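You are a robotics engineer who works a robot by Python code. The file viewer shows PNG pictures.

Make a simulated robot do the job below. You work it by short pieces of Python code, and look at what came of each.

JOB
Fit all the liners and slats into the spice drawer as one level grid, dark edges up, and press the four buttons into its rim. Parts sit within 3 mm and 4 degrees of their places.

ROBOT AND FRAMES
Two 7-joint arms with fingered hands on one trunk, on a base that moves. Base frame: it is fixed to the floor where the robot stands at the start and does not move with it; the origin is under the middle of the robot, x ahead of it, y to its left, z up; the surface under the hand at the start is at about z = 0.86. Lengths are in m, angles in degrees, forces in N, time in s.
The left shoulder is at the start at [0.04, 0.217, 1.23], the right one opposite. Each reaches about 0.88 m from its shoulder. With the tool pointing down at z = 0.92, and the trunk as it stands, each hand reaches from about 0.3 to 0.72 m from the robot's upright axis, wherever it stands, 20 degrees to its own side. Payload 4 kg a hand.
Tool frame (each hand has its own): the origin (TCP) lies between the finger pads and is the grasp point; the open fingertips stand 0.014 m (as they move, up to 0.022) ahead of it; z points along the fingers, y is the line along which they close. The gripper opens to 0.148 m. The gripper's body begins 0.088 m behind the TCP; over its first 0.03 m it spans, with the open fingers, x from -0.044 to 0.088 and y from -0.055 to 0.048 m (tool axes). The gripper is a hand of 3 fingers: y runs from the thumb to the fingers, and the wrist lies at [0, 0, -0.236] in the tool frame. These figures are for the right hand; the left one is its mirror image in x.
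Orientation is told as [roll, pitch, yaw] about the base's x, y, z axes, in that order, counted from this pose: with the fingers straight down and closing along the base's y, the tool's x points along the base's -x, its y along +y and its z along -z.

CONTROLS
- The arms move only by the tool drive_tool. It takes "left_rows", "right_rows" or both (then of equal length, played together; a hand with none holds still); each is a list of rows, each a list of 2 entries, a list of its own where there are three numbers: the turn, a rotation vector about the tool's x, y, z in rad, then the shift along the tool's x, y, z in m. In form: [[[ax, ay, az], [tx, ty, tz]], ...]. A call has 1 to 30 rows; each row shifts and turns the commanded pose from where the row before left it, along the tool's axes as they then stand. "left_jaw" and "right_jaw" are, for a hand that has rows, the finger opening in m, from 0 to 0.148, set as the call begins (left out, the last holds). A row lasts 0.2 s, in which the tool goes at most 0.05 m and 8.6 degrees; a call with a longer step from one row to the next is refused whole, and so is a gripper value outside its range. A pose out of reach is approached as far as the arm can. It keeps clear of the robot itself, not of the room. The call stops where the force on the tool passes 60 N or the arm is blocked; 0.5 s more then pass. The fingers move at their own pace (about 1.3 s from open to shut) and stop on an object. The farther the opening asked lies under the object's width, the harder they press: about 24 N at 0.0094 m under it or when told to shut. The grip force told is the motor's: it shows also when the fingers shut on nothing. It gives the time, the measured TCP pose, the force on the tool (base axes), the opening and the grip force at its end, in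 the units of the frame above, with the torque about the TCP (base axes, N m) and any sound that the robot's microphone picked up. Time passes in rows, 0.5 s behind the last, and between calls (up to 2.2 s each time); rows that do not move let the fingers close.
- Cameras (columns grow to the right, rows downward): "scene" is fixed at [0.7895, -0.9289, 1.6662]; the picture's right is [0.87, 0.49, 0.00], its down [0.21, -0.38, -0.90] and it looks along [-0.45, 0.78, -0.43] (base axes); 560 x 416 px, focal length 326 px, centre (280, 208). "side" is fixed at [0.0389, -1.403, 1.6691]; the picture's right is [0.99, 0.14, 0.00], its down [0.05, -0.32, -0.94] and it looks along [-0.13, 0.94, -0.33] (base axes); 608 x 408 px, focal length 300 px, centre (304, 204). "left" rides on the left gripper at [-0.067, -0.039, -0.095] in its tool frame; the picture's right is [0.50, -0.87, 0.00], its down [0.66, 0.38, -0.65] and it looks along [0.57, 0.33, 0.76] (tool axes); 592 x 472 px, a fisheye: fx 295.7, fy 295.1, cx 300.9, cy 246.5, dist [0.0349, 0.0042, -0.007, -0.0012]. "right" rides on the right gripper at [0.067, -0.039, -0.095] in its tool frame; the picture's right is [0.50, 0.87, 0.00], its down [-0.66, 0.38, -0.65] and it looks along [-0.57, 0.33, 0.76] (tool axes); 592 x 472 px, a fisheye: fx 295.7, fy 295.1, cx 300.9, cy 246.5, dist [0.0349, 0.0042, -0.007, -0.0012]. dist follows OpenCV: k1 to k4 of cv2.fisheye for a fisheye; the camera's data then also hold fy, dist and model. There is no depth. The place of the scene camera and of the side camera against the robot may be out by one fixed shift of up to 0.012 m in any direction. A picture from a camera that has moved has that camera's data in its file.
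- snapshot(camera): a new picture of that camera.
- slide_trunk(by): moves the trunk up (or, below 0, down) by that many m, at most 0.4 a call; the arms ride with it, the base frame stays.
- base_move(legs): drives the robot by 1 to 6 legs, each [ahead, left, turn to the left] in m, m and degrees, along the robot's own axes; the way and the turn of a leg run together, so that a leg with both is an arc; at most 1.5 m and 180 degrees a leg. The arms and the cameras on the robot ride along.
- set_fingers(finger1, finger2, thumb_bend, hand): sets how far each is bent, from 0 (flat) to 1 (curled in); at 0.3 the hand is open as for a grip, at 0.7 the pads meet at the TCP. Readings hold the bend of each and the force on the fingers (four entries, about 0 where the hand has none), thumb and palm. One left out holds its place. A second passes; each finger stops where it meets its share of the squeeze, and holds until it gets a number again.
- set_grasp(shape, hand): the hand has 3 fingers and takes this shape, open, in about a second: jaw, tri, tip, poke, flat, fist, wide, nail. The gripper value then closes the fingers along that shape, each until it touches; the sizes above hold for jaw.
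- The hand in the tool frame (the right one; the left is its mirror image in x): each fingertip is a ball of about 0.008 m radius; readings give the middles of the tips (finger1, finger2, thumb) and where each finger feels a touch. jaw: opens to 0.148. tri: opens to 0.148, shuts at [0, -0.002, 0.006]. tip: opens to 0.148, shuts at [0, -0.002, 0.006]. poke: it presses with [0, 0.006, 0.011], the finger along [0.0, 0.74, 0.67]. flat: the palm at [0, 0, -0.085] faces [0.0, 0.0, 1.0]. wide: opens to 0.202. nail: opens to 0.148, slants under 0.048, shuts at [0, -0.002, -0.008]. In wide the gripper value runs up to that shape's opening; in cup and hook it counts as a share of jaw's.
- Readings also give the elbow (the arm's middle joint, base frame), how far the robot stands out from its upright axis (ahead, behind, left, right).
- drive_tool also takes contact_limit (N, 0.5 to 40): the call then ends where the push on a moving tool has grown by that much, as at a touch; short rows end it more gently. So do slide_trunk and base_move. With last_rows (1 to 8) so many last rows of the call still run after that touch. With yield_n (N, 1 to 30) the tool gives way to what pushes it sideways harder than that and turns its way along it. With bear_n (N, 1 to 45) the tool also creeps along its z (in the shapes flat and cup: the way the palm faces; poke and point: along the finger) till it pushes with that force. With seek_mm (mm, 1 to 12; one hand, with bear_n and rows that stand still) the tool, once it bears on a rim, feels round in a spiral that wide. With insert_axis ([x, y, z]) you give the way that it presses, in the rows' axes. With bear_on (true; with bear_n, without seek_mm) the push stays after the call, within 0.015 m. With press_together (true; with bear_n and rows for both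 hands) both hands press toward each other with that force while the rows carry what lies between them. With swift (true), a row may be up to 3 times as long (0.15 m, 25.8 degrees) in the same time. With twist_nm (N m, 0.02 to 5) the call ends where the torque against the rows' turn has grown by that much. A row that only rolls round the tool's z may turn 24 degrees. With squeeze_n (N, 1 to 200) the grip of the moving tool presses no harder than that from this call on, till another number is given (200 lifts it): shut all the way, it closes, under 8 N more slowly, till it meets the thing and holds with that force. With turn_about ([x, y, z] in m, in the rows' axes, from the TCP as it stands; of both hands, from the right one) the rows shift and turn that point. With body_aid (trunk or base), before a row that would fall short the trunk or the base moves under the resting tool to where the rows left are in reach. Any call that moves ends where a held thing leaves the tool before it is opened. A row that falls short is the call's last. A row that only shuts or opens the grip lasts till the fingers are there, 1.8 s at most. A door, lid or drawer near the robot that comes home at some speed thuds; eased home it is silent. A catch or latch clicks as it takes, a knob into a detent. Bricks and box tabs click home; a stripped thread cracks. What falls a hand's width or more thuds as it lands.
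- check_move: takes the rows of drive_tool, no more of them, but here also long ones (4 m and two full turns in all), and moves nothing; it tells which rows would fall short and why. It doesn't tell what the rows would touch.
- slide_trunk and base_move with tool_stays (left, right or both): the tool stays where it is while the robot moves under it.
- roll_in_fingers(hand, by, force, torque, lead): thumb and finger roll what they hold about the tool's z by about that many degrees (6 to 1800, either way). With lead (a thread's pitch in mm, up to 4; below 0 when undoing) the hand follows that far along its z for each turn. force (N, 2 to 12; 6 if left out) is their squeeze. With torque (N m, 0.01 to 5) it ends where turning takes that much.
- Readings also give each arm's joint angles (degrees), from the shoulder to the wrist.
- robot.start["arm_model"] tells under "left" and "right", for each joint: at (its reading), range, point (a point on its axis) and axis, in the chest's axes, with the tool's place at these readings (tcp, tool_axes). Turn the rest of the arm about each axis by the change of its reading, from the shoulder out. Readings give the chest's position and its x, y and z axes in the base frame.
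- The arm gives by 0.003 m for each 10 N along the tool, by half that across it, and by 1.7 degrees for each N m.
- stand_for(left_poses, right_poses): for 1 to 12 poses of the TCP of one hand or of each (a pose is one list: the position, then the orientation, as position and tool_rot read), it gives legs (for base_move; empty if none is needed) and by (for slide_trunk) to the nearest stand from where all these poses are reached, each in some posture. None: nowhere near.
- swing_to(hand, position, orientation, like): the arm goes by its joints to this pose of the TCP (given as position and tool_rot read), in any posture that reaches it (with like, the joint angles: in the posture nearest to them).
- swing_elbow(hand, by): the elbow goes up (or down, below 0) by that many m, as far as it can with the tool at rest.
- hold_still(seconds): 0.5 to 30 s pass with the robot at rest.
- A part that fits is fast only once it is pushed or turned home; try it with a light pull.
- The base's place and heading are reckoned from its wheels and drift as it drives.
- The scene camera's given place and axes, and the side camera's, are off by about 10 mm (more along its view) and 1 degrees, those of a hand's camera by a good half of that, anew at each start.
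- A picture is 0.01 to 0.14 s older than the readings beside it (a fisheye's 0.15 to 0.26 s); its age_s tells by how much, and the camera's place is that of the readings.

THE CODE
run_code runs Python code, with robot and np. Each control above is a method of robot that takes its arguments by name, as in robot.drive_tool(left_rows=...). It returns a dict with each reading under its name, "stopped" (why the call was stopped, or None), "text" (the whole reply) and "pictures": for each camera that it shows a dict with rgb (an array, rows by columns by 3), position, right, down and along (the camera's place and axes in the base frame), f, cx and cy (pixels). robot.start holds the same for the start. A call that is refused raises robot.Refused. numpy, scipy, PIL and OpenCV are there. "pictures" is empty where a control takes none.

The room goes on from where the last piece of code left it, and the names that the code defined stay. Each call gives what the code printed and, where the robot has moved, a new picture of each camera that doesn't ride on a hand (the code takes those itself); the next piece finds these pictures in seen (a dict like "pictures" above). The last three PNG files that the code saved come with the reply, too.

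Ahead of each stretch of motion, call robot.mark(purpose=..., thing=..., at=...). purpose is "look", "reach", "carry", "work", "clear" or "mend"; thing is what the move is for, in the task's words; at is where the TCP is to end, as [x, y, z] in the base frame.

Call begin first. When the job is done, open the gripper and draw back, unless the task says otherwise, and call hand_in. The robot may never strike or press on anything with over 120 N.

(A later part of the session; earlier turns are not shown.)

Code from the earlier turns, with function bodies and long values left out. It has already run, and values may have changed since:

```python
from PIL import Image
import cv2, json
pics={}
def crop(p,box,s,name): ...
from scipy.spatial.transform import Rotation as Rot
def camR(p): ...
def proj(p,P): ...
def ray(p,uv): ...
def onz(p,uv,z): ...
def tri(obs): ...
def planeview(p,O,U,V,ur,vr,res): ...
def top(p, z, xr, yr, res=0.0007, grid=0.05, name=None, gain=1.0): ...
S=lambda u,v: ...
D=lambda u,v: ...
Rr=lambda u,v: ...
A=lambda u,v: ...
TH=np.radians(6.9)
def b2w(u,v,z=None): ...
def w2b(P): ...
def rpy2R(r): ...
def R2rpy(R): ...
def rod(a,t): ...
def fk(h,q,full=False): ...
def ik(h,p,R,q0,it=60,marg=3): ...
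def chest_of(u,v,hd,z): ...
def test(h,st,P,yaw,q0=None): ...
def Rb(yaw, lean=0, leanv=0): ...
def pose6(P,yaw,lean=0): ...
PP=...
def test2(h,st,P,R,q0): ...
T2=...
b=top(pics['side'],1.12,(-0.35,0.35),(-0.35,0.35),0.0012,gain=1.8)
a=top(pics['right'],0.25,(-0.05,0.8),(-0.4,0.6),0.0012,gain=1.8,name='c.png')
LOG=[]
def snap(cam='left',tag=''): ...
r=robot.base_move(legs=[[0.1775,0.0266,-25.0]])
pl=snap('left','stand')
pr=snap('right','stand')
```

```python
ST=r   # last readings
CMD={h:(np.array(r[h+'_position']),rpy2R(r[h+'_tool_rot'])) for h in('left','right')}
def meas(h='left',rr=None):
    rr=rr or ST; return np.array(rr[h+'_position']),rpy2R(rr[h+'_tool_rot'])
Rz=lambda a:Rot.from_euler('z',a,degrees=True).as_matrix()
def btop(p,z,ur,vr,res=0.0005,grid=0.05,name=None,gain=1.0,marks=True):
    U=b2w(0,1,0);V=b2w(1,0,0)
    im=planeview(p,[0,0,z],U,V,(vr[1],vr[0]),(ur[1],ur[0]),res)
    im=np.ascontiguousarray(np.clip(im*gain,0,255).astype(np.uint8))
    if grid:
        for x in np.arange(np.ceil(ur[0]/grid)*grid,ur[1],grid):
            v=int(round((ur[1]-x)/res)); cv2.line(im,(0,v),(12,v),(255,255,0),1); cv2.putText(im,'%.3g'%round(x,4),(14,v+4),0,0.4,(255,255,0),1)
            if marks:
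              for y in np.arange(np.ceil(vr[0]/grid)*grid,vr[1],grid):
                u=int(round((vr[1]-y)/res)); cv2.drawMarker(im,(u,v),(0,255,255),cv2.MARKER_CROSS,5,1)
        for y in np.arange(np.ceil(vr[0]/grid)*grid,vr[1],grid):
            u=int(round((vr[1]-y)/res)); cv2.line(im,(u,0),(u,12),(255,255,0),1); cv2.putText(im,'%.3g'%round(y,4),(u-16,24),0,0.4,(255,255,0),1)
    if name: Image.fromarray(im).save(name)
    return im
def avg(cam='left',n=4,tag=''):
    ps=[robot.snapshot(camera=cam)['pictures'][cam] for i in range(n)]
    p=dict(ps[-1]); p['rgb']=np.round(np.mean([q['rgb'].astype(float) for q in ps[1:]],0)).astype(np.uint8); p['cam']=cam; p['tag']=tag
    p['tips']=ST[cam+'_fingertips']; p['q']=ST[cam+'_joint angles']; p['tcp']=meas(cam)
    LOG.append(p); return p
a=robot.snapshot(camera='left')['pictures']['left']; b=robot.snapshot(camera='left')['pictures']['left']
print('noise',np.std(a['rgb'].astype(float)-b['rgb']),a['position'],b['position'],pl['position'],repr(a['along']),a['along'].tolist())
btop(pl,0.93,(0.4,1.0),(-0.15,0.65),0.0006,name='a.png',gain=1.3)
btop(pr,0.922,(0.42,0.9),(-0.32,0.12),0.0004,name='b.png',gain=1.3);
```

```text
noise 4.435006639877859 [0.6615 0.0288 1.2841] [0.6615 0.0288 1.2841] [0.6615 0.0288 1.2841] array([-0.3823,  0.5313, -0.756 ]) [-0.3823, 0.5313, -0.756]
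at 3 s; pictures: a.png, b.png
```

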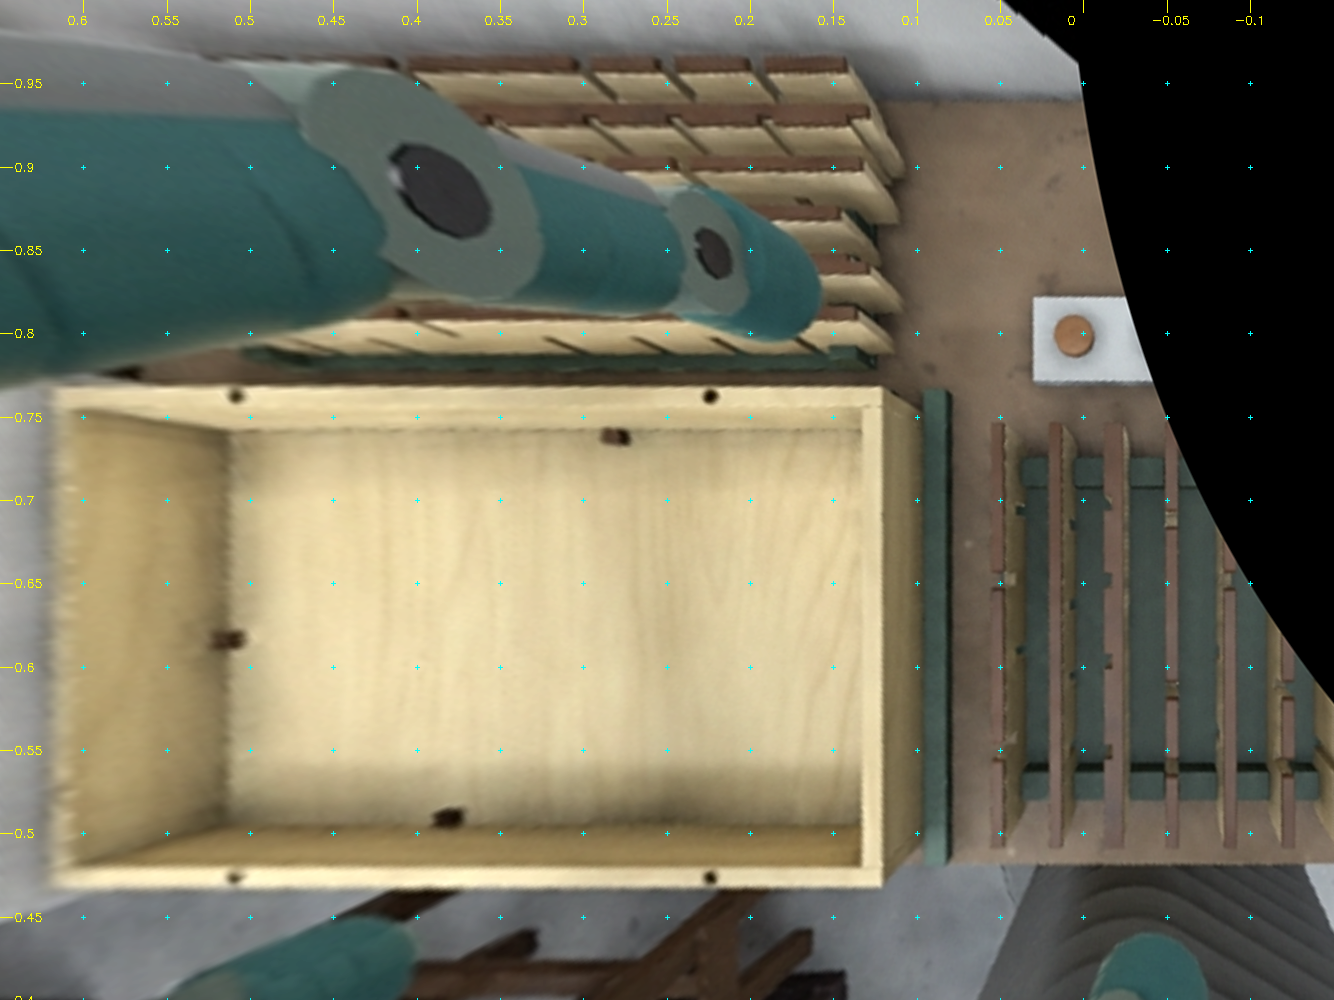

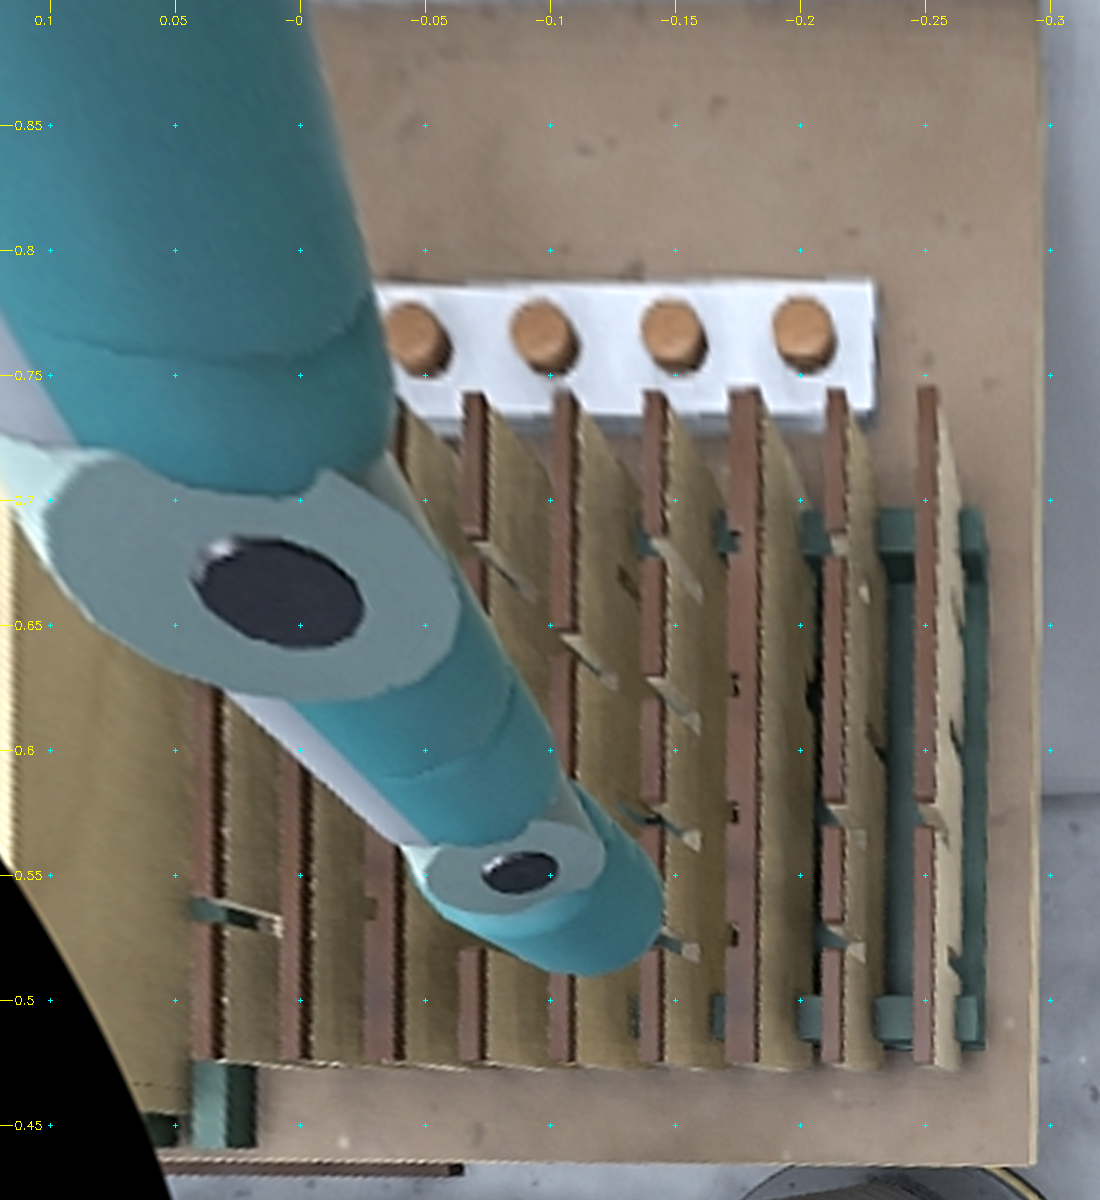

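```python
def interp_path(h,wps,vmax=0.045,wmax=8.0,ease=True,start=None,n=None):
    """poses (one per row) along a polyline of (p,R) way points with rounded timing"""
    p0,Ra=start or CMD[h]; P=[(np.array(p0),Ra)]+[(np.array(p,float),R) for p,R in wps]
    seg=[]
    for (a,A_),(b,B_) in zip(P[:-1],P[1:]):
        seg.append(max(np.linalg.norm(b-a)/vmax,np.degrees(Rot.from_matrix(A_.T@B_).magnitude())/wmax,1e-6))
    cum=np.r_[0,np.cumsum(seg)]; tot=cum[-1]
    N=n or int(np.ceil(tot+(1.0 if ease and tot>1.2 else 0)-1e-9)); N=max(N,1)
    w=np.ones(N)
    if ease and N>=3: w[0]=w[-1]=0.5
    s=np.cumsum(w)/w.sum()*tot
    out=[]
    for x in s:
        i=min(np.searchsorted(cum,x-1e-9)-1,len(seg)-1); i=max(i,0); f=(x-cum[i])/seg[i]
        (a,A_),(b,B_)=P[i],P[i+1]
        out.append((a+(b-a)*f,A_@Rot.from_rotvec(Rot.from_matrix(A_.T@B_).as_rotvec()*f).as_matrix()))
    return out
def to_rows(start,poses):
    p,R=start; rows=[]
    for q,Q in poses:
        rows.append([[float(x) for x in Rot.from_matrix(R.T@Q).as_rotvec()],[float(x) for x in R.T@(q-p)]]); p,R=q,Q
    return rows
def brief(r,h='left'):
    p,R=meas(h,r); e=p-CMD[h][0]; er=np.degrees(Rot.from_matrix(R@CMD[h][1].T).as_rotvec())
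    Rq=Rz(-np.degrees(TH))
    print('t %.1f stop=%s  uvz %s rpy %s  err mm %s deg %s'%(r['time_s'],r['stopped'],w2b(p),np.round(R2rpy(Rq@R),1),np.round(Rq@e*1e3,1),np.round(Rq@er,2)))
    print('   F',np.round(Rq@np.array(r[h+'_force']),1),'M',np.round(Rq@np.array(r[h+'_torque']),2),'w',r[h+'_grip_width'],'gf',r[h+'_gripper_force'],'ff',r[h+'_finger forces'],'q',r[h+'_joint angles'],'chest z',r['chest position'][2])
    for l in r['text'].split('\n'):
        k=l.split(':')[0]
        if k not in ST0KEYS and not k.startswith(('left_','right_')): print('   >>',l)
ST0KEYS=set(robot.start.keys())
def go(wps,h='left',jaw=None,vmax=0.045,wmax=8.0,ease=True,still=0,other=None,quiet=False,n=None,**kw):
    global ST
    poses=interp_path(h,wps,vmax,wmax,ease,n=n); poses+= [poses[-1]]*still
    args={}
    if other is not None:
        o='right' if h=='left' else 'left'; op=interp_path(o,other,n=len(poses)); args[o+'_rows']=to_rows(CMD[o],op)
    while poses:
        chunk,poses=poses[:30],poses[30:]
        args[h+'_rows']=to_rows(CMD[h],chunk)
        if jaw is not None: args[h+'_jaw']=jaw
        r=robot.drive_tool(**args,**kw); ST=r
        if other is not None: CMD[o]=op[-1]
        CMD[h]=chunk[-1]
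        if not quiet or r['stopped']: brief(r,h)
        if r['stopped']:
            CMD[h]=meas(h); break
    return r
def chk(wps,h='left'):
    poses=interp_path(h,wps); 
    if len(poses)>30: poses=interp_path(h,wps,n=30)
    t=robot.check_move(**{h+'_rows':to_rows(CMD[h],poses)})['text']; print(t); return t
W=lambda u,v,z,yaw,lean=0,leanv=0:(b2w(u,v,z),Rb(yaw,lean,leanv))
chk([W(0.66,0.30,1.12,30),W(0.80,0.42,1.07,90)])
RP=[W(0.33,-0.50,1.15,-40)]
chk(RP,'right')
```

```text
every row is in reach
left fingertips at the last pose, as now bent (base frame): [[0.694, 0.577, 1.065], [0.711, 0.436, 1.065], [0.825, 0.521, 1.065]]
every row is in reach
right fingertips at the last pose, as now bent (base frame): [[0.35, -0.384, 1.146], [0.469, -0.462, 1.145], [0.342, -0.526, 1.145]]
at 3 s; pictures: scene, side
```

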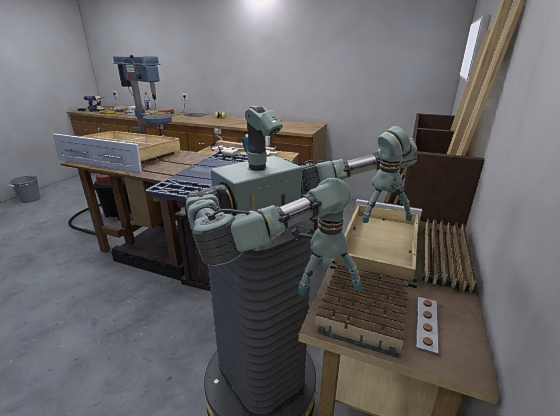

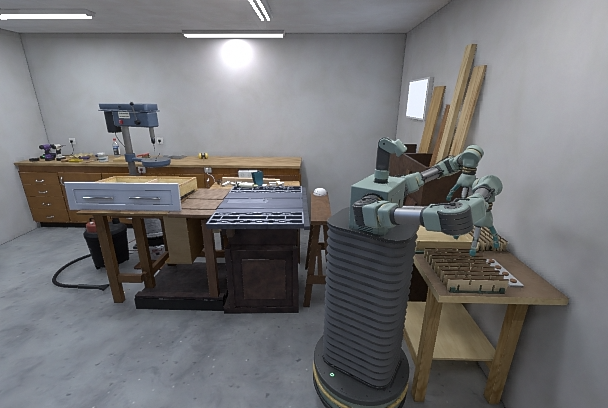

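```python
pl=avg('left',8,'stand'); pr=avg('right',8,'stand')
robot.mark(purpose='reach',thing='long liner',at=list(b2w(0.85,0.345,1.075)))
r=go([W(0.675,0.33,1.16,30)],jaw=0.032,other=RP)
print(r['left_fingertips'],r['left_bend']); brief(r,'right')
p1=avg('left',8,'wp1')
crop(p1,(0,0,592,472),2,'a.png')
btop(p1,0.935,(0.42,0.85),(0.0,0.66),0.0005,name='b.png',gain=1.1);
```

```text
t 6.0 stop=None  uvz [0.6587 0.2186 1.1703] rpy [-0.  -0.1  8.9]  err mm [ -16.3 -111.4   10.3] deg [  0.03  -0.09 -21.1 ]
   F [ 0.2 -0.9  0.6] M [-0.02  0.   -0.01] w 0.0307 gf 0.0 ff [0.0, 0.0, 0.0, 0.0, 0.0, 0.0] q [167.7, 87.1, -132.9, 118.3, -145.4, 165.8, -90.7] chest z 1.2285
   >> left hand out of reach, approached as far as the arm can: row 6 (row 6: joint 1, 6 at its end (1 is at the shoulder); short by 0.012 m and 2.0 degrees)
   >> left joints allow a turn about the tool's z of: [80.0, -260.0]
   >> right joints allow a turn about the tool's z of: [70.0, -290.0]
[[-0.0202, 0.012, 0.0061], [0.0209, 0.0123, 0.0059], [-0.0007, -0.0235, 0.0066]] [0.62, 0.61, 0.62]
t 6.0 stop=None  uvz [ 0.3902 -0.4434  1.1449] rpy [ -0.1   0.2 -37.6]  err mm [60.2 56.6 -5.1] deg [0.05 0.22 2.4 ]
   F [-0.6  0.3  0.1] M [-0.   -0.02  0.01] w 0.1479 gf 0.0 ff [0.1, 0.1, 0.0, 0.0, 0.0, 0.0] q [108.9, 51.2, -84.2, 118.1, -115.0, 127.8, 120.3] chest z 1.2285
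   >> left hand out of reach, approached as far as the arm can: row 6 (row 6: joint 1, 6 at its end (1 is at the shoulder); short by 0.012 m and 2.0 degrees)
   >> left joints allow a turn about the tool's z of: [80.0, -260.0]
   >> right joints allow a turn about the tool's z of: [70.0, -290.0]
at 6 s; pictures: scene, side, a.png, b.png
```

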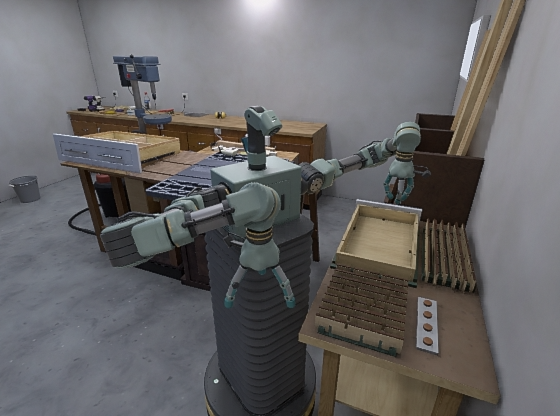

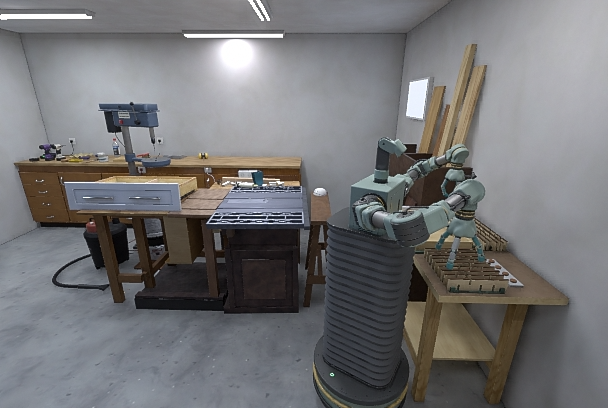

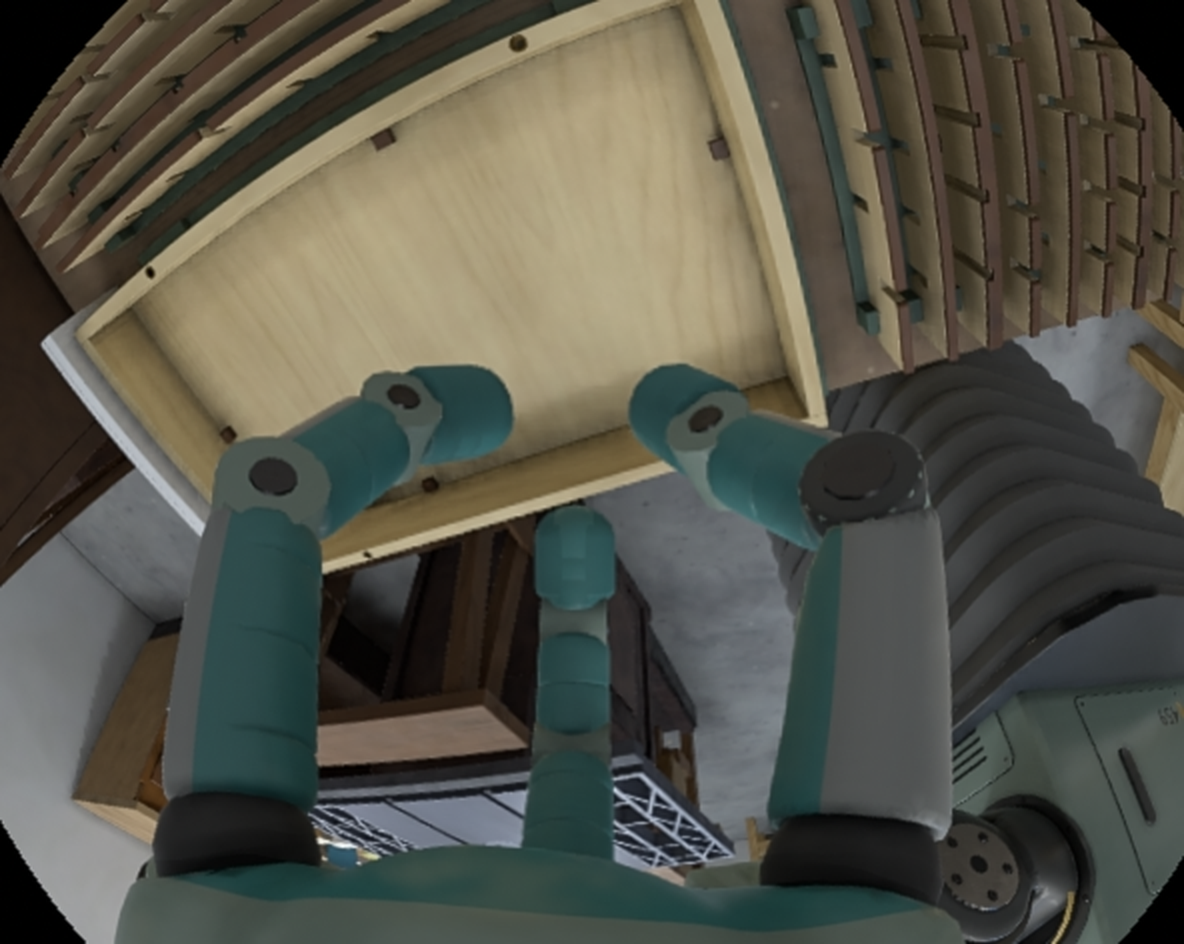

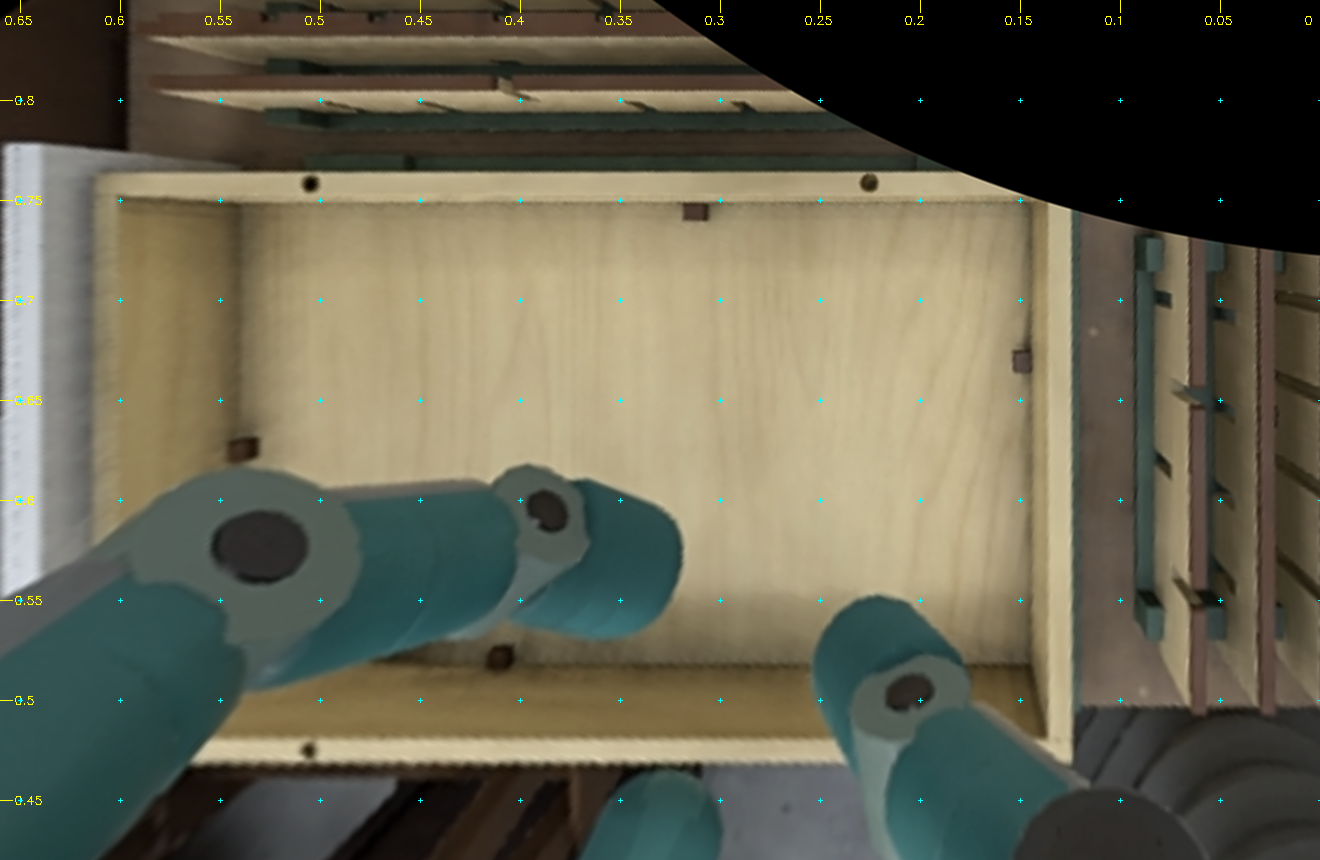

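```python
CMD={h:meas(h) for h in CMD}
def go(wps,h='left',jaw=None,vmax=0.045,wmax=8.0,ease=True,still=0,other=None,quiet=False,n=None,check=True,**kw):
    global ST
    poses=interp_path(h,wps,vmax,wmax,ease,n=n); poses+= [poses[-1]]*still
    args={}
    if check:
        pp=poses if len(poses)<=30 else interp_path(h,wps,n=30)
        t=robot.check_move(**{h+'_rows':to_rows(CMD[h],pp)})['text']
        if 'every row is in reach' not in t:
            print(t); raise RuntimeError('not in reach')
    if other is not None:
        o='right' if h=='left' else 'left'; op=interp_path(o,other,n=len(poses)); args[o+'_rows']=to_rows(CMD[o],op)
    while poses:
        chunk,poses=poses[:30],poses[30:]
        args[h+'_rows']=to_rows(CMD[h],chunk)
        if jaw is not None: args[h+'_jaw']=jaw
        r=robot.drive_tool(**args,**kw); ST=r
        if other is not None: CMD[o]=op[-1]
        CMD[h]=chunk[-1]
        short='out of reach' in r['text']
        if not quiet or r['stopped'] or short: brief(r,h)
        if r['stopped'] or short:
            CMD[h]=meas(h)
            if short: raise RuntimeError('fell short')
            break
    return r
def toolview(p,O,U,V,ur,vr,res,grid=0.01,gain=1.0):
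    tp,tR=p['tcp']
    im=planeview(p,tp+tR@np.array(O,float),tR@np.array(U,float),tR@np.array(V,float),ur,vr,res)
    im=np.ascontiguousarray(np.clip(im*gain,0,255).astype(np.uint8))
    sg=lambda r:np.sign(r[1]-r[0])
    for a in np.arange(np.ceil(min(ur)/grid)*grid,max(ur),grid):
        u=int(round((a-ur[0])*sg(ur)/res)); cv2.putText(im,'%d'%round(a*1e3),(u-10,12),0,0.35,(255,255,0),1)
        for b in np.arange(np.ceil(min(vr)/grid)*grid,max(vr),grid):
            v=int(round((b-vr[0])*sg(vr)/res)); cv2.drawMarker(im,(u,v),(0,255,255),cv2.MARKER_CROSS,5,1)
    for b in np.arange(np.ceil(min(vr)/grid)*grid,max(vr),grid):
        v=int(round((b-vr[0])*sg(vr)/res)); cv2.putText(im,'%d'%round(b*1e3),(2,v+4),0,0.35,(255,255,0),1)
    return im
im=toolview(p1,[0,0,0],[0,1,0],[0,0,1],(0.03,-0.09),(-0.09,0.03),0.00015,gain=1.5)
t=p1['tips'][2]; cv2.circle(im,(int((0.03-t[1])/0.00015),int((t[2]+0.09)/0.00015)),int(0.008/0.00015),(255,0,0),1)
Image.fromarray(im).save('a.png')
sc=avg('scene',1) if False else None
def avgc(cam,n=8):
    ps=[robot.snapshot(camera=cam)['pictures'][cam] for i in range(n)]
    p=dict(ps[-1]); p['rgb']=np.round(np.mean([q['rgb'].astype(float) for q in ps[1:]],0)).astype(np.uint8); return p
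sc=avgc('scene'); crop(sc,(360,110,450,220),9,'b.png')
im=cv2.resize(p1['rgb'],None,fx=3,fy=3,interpolation=cv2.INTER_CUBIC)
tp,tR=p1['tcp']
for t in p1['tips']:
    X=tp+tR@np.array(t); uv=proj(p1,X); rad=0.008/np.linalg.norm(X-p1['position'])*296
    cv2.circle(im,(int((uv[0]+0.5)*3-0.5),int((uv[1]+0.5)*3-0.5)),int(rad*3),(255,0,0),1)
Image.fromarray(im[400:1100,450:1350]).save('c.png')
```

```text
at 6 s; pictures: a.png, b.png, c.png
```

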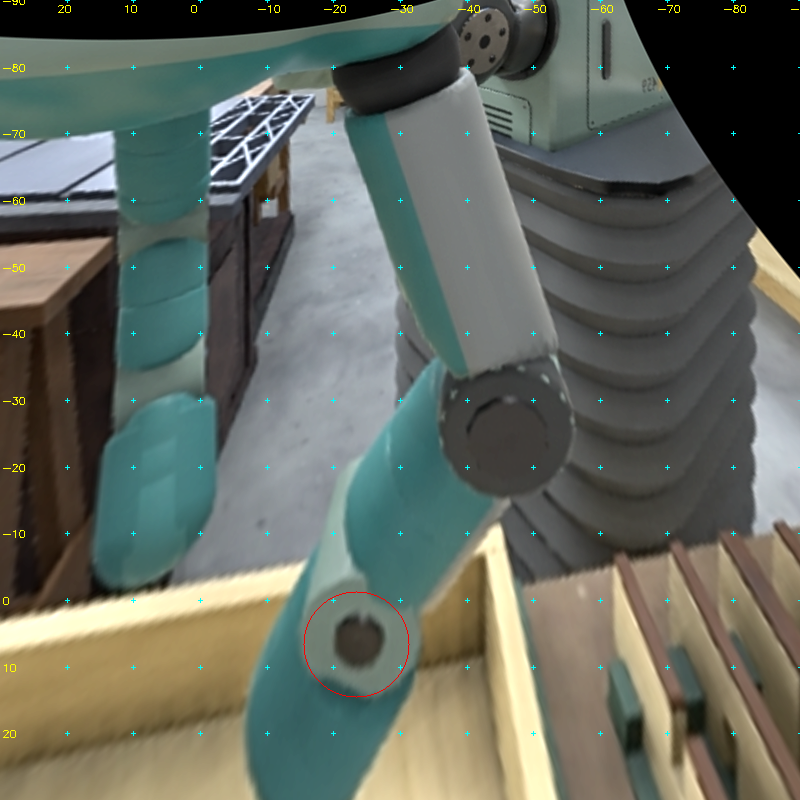

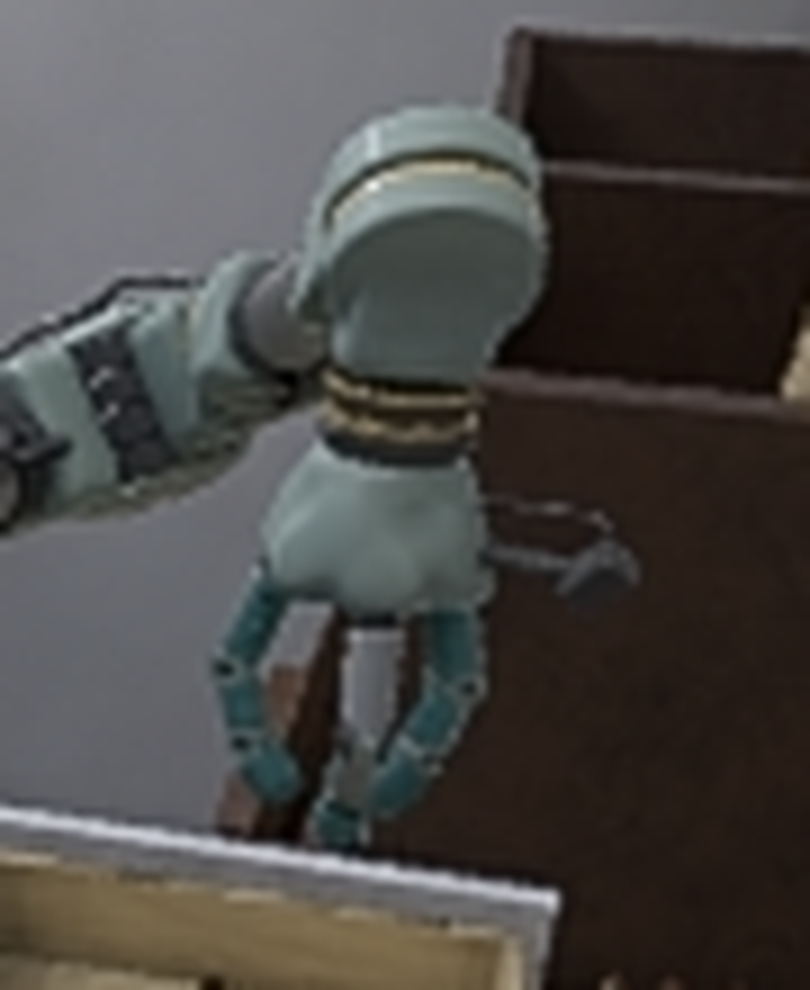

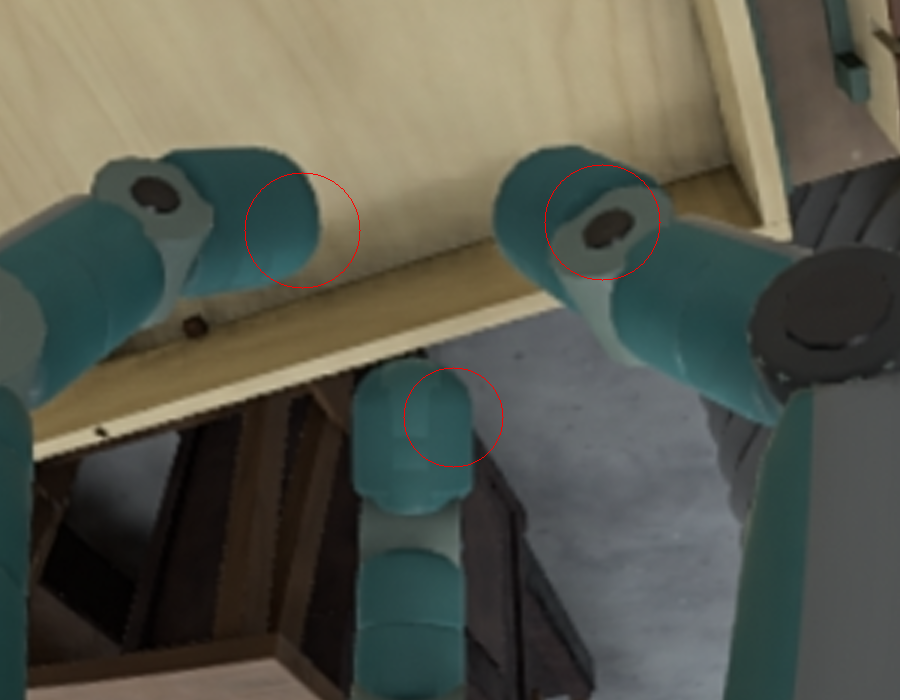

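```python
r=go([W(0.845,0.345,1.07,30)])
p2=avg('left',8,'wp2')
crop(p2,(0,0,592,472),2,'a.png')
btop(p2,0.925,(0.70,1.0),(0.08,0.64),0.0004,name='b.png',gain=1.3);
```

```text
t 7.9 stop=None  uvz [0.8452 0.3465 1.0691] rpy [ 0.2  0.2 30. ]  err mm [ 0.2  1.5 -0.9] deg [ 0.07  0.27 -0.  ]
   F [-0.4  0.8  0.1] M [ 0.01 -0.   -0.02] w 0.0307 gf 0.1 ff [0.1, 0.0, 0.0, 0.0, 0.1, 0.0] q [137.6, 79.4, -133.4, 67.5, -124.5, 118.8, -83.6] chest z 1.222
   >> left joints allow a turn about the tool's z of: [90.0, -260.0]
at 8 s; pictures: scene, side, a.png, b.png
```

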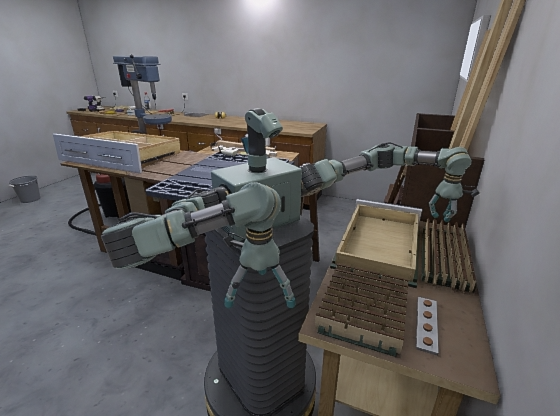

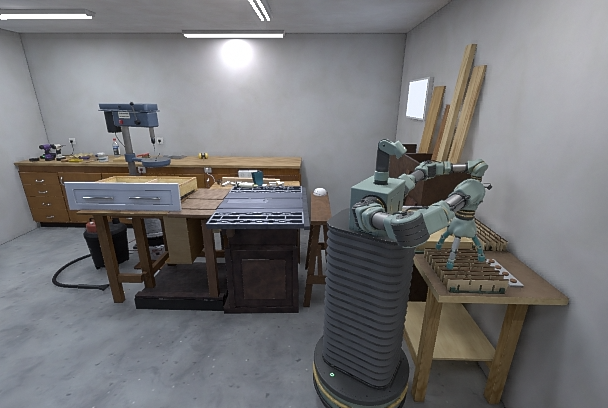

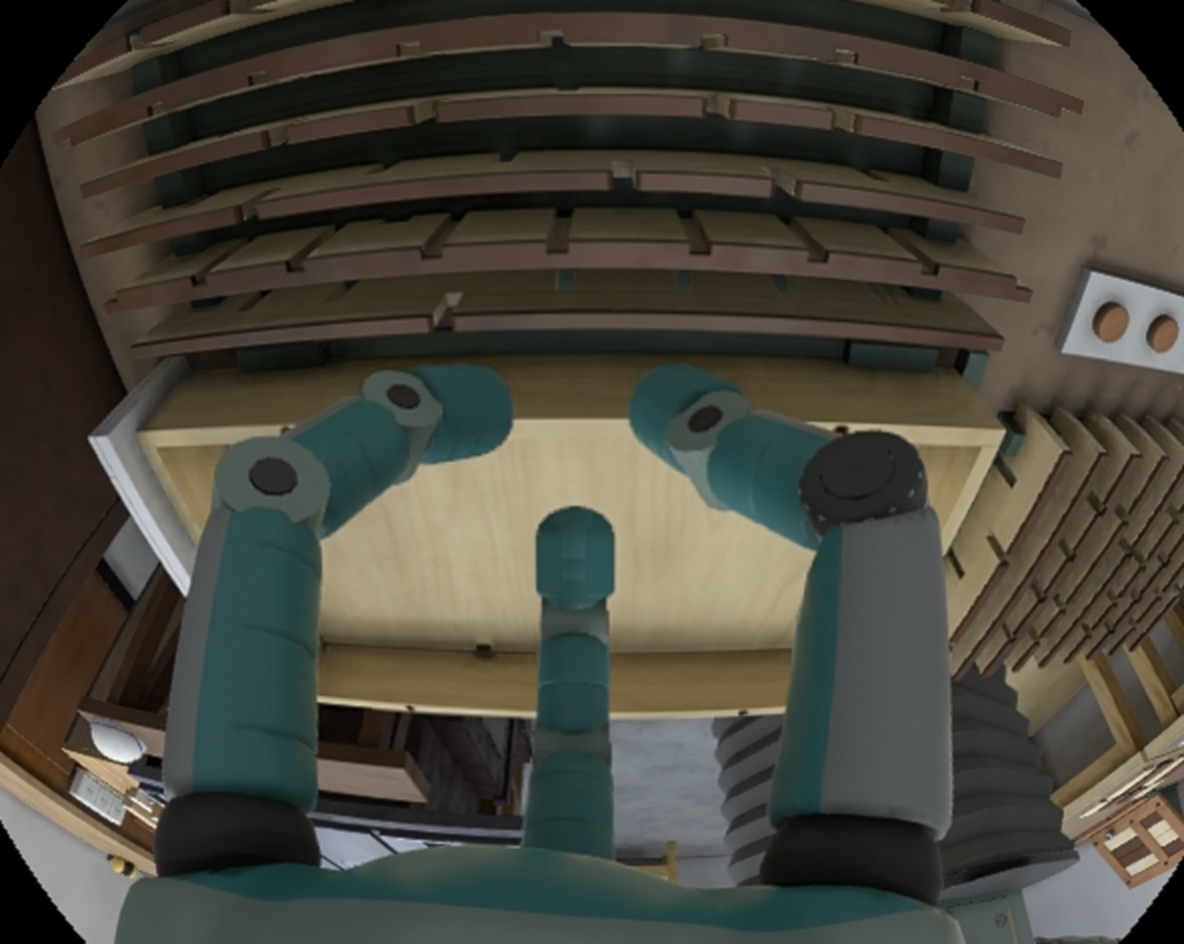

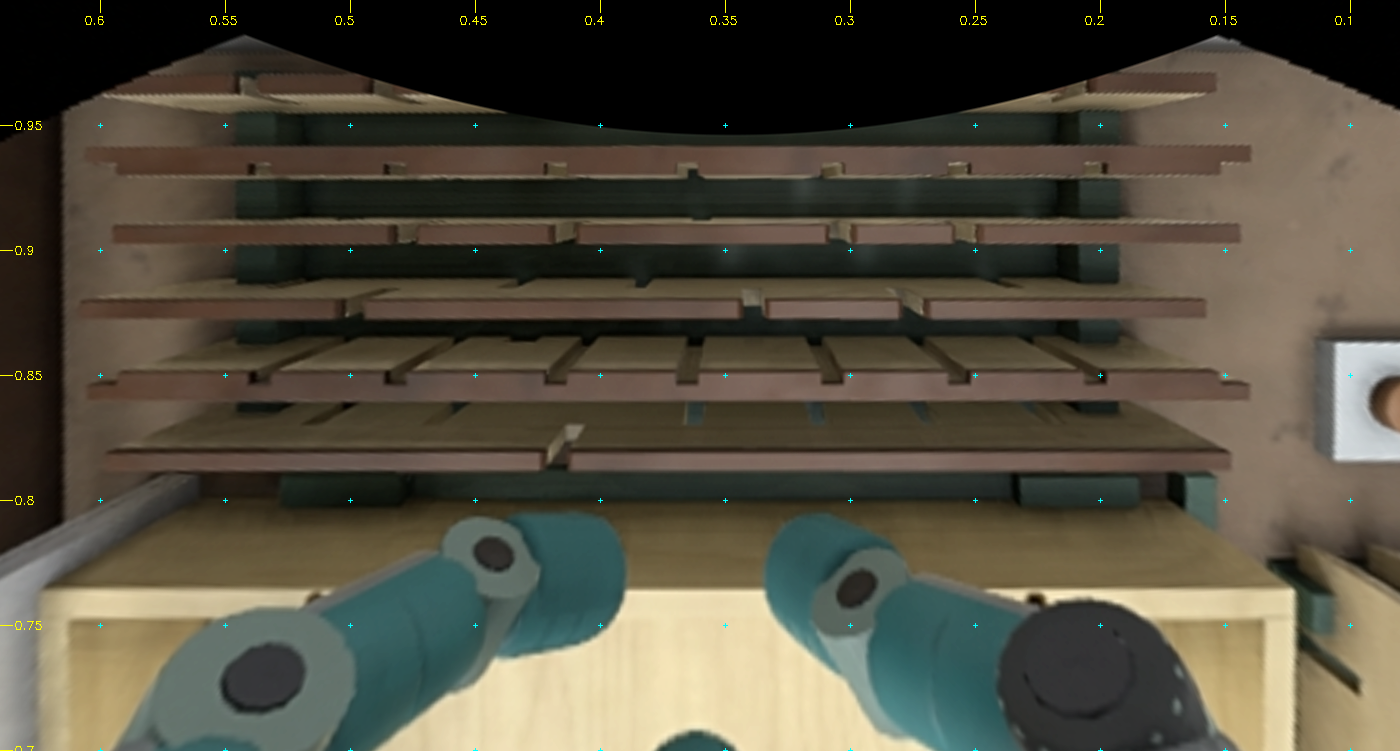

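```python
from scipy.optimize import least_squares
from scipy import ndimage as ndi
def ortho(R):
    U,_,Vt=np.linalg.svd(R); return U@Vt
CAL=np.zeros(6)  # rotvec, shift in the camera's own axes
def cal(p,c=None,d=None):
    c=CAL if c is None else c
    R=ortho(camR(p)); q=dict(p); pos=p['position']+R@c[3:6]; R=R@Rot.from_rotvec(c[:3]).as_matrix()
    if d is not None:   # small error of the tool's pose, about the TCP
        dR=Rot.from_rotvec(d[:3]).as_matrix(); tp=p['tcp'][0]; pos=tp+dR@(pos-tp)+d[3:6]; R=dR@R
    q['position']=pos; q['right'],q['down'],q['along']=R.T; return q
def blob(p,uv,r=5,dark=True):
    g=p['rgb'].astype(float).sum(2); u,v=uv
    for it in range(3):
        x0,y0=int(round(u)),int(round(v)); w=g[y0-r:y0+r+1,x0-r:x0+r+1]
        th=(np.percentile(w,75)+w.min())/2; m=np.clip(th-w,0,None)
        lab,n=ndi.label(m>0); k=lab[np.unravel_index(np.argmax(m),m.shape)]; m=m*(lab==k)
        cy,cx=ndi.center_of_mass(m); u,v=x0-r+cx,y0-r+cy
    return np.array([u,v])
H2=lambda u,v:np.array([u/2-0.25,v/2-0.25])
def zoomgrid(p,uvs,name,r=12,s=12):
    tiles=[]
    for uv in uvs:
        x0,y0=int(round(uv[0]))-r,int(round(uv[1]))-r
        M=np.array([[s,0,-x0*s],[0,s,-y0*s]],float)
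        t=cv2.warpAffine(np.clip(p['rgb']*1.2,0,255).astype(np.uint8),M,(2*r*s,2*r*s),flags=cv2.INTER_CUBIC)
        cv2.drawMarker(t,(int((uv[0]-x0)*s),int((uv[1]-y0)*s)),(255,0,0),cv2.MARKER_CROSS,10,1); tiles.append(t)
    while len(tiles)%4: tiles.append(np.zeros_like(tiles[0]))
    Image.fromarray(np.vstack([np.hstack(tiles[i:i+4]) for i in range(0,len(tiles),4)])).save(name)
OBS={'hFR':[(pl,blob(pl,H2(298,376))),(p1,blob(p1,H2(518,43),6))],
     'hFL':[(pl,blob(pl,H2(262,590),3)),(p1,blob(p1,H2(150,272),4))],
     'hNR':[(pl,blob(pl,H2(640,516),3)),(p2,blob(p2,H2(743,713),3))],
     'hNL':[(pl,blob(pl,H2(510,676),2)),(p1,blob(p1,H2(367,555),3)),(p2,blob(p2,H2(410,708),3))],
     'cFR':[(pl,H2(324,251)),(p2,H2(1006,430))],
     'cNR':[(pl,H2(718,428)),(p1,H2(827,424))],
     'b4':[(pl,H2(336,59)),(p2,H2(1113,321))],
     'kN':[(pl,blob(pl,H2(524,607))),(p1,blob(p1,H2(430,485),6)),(p2,blob(p2,H2(484,651),7))],
     'kF':[(pl,blob(pl,H2(314,443))),(p1,blob(p1,H2(384,140),8))],
     'kL':[(pl,blob(pl,H2(388,639))),(p1,blob(p1,H2(228,434),6))],
     'n9':[(pl,H2(748,338)),(p1,H2(909,371))],
     'F1r':[(pl,H2(266,247)),(p2,H2(1002,343))],
     'F1l':[(p1,H2(63,268)),(p2,H2(132,353))],
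     'F5r':[(pl,H2(122,187)),(p2,H2(1082,105))],
     'panel':[(p1,H2(43,343)),(p2,H2(90,438))],
     }
names=list(OBS)
def tipres(p,c):
    q=cal(p,c); tp,tR=p['tcp']; return [proj(q,tp+tR@np.array(t)) for t in p['tips']]
TIP=[(p1,[H2(473,412),H2(575,549),H2(667,403)]),(pl,[H2(222,311),H2(582,670),H2(927,298)])]
def f(x):
    c=x[:6]; res=[]
    for i,n in enumerate(names):
        for p,uv in OBS[n]: res+=list(proj(cal(p,c),x[6+3*i:9+3*i])-uv)
    for p,uvs in TIP:
        for a,b in zip(tipres(p,c),uvs): res+=list((a-b)/3)
    res+=list(c[:3]/0.02)+list(c[3:]/0.01)
    return np.array(res)
x0=np.r_[np.zeros(6),np.concatenate([tri(OBS[n])[0] for n in names])]
s=least_squares(f,x0,loss='soft_l1'); CAL=s.x[:6].copy()
print(np.degrees(CAL[:3]),CAL[3:]*1e3,np.sqrt(np.mean(s.fun**2)))
for i,n in enumerate(names): print(n,w2b(s.x[6+3*i:9+3*i]),[np.round(proj(cal(p),s.x[6+3*i:9+3*i])-uv,1) for p,uv in OBS[n]])
for p,uvs in TIP: print([np.round(a-b,1) for a,b in zip(tipres(p,CAL),uvs)])
print(np.sqrt(np.diag(np.linalg.inv(s.jac.T@s.jac)))[:6])
```

```text
[ 0.5749 -0.4479 -0.1645] [ 7.7119  2.7584 -2.1115] 0.5110130258253798
hFR [0.7602 0.2206 0.9311] [array([0.4, 0.2]), array([-0. , -0.3])]
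hFL [0.7614 0.5104 0.9279] [array([0.5, 0.4]), array([-0.1, -0.4])]
hNR [0.4703 0.2211 0.9305] [array([0.1, 1.1]), array([ 0.4, -0.9])]
hNL [0.4744 0.5011 0.9352] [array([-0.7,  1.3]), array([0.8, 0.3]), array([ 0.1, -0.8])]
cFR [0.7669 0.1196 0.9279] [array([-0.2, -0.3]), array([-0.3,  0.2])]
cNR [0.4646 0.1182 0.9276] [array([-0.1, -0.1]), array([-0. ,  0.2])]
b4 [0.8216 0.0095 0.8713] [array([0.2, 0.2]), array([ 0.3, -0.2])]
kN [0.4813 0.4493 0.8682] [array([0.4, 0. ]), array([-0.1, -0.7]), array([-0.2,  0.4])]
kF [0.7498 0.3311 0.8705] [array([0.4, 0.3]), array([-0.1, -0.3])]
kL [0.6075 0.6029 0.8713] [array([0.1, 0.2]), array([-0. , -0.2])]
n9 [0.4846 0.0497 0.92  ] [array([0.2, 0.3]), array([ 0. , -0.4])]
F1r [0.8137 0.1372 0.9183] [array([-0.8, -1. ]), array([-0.6,  0.5])]
F1l [0.8142 0.6004 0.9201] [array([-1.3,  0.9]), array([ 0.9, -0.4])]
F5r [0.9409 0.1313 0.9233] [array([-0.2, -0.1]), array([-0.1,  0.1])]
panel [0.7774 0.6363 0.9485] [array([ 0.1, -0.1]), array([-0.1,  0. ])]
[array([-0.5,  1.1]), array([-0.1, -5.4]), array([0.3, 2.9])]
[array([-1. , -2.9]), array([-0.1, -0.9]), array([0.1, 2. ])]
[0.0074 0.0027 0.0051 0.0008 0.0013 0.0015]
at 8 s; pictures: none, as the robot has not moved
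```

```python
import time
btop(cal(p2),0.920,(0.79,0.99),(0.11,0.39),0.0002,grid=0.01,name='a.png',gain=1.4,marks=False)
btop(cal(pl),0.920,(0.47,0.76),(-0.17,0.14),0.00025,grid=0.01,name='b.png',gain=1.4,marks=False)
btop(cal(p1),0.920,(0.47,0.76),(-0.27,0.14),0.0003,grid=0.02,name='c.png',gain=1.6,marks=False);
```

```text
at 8 s; pictures: a.png, b.png, c.png
```

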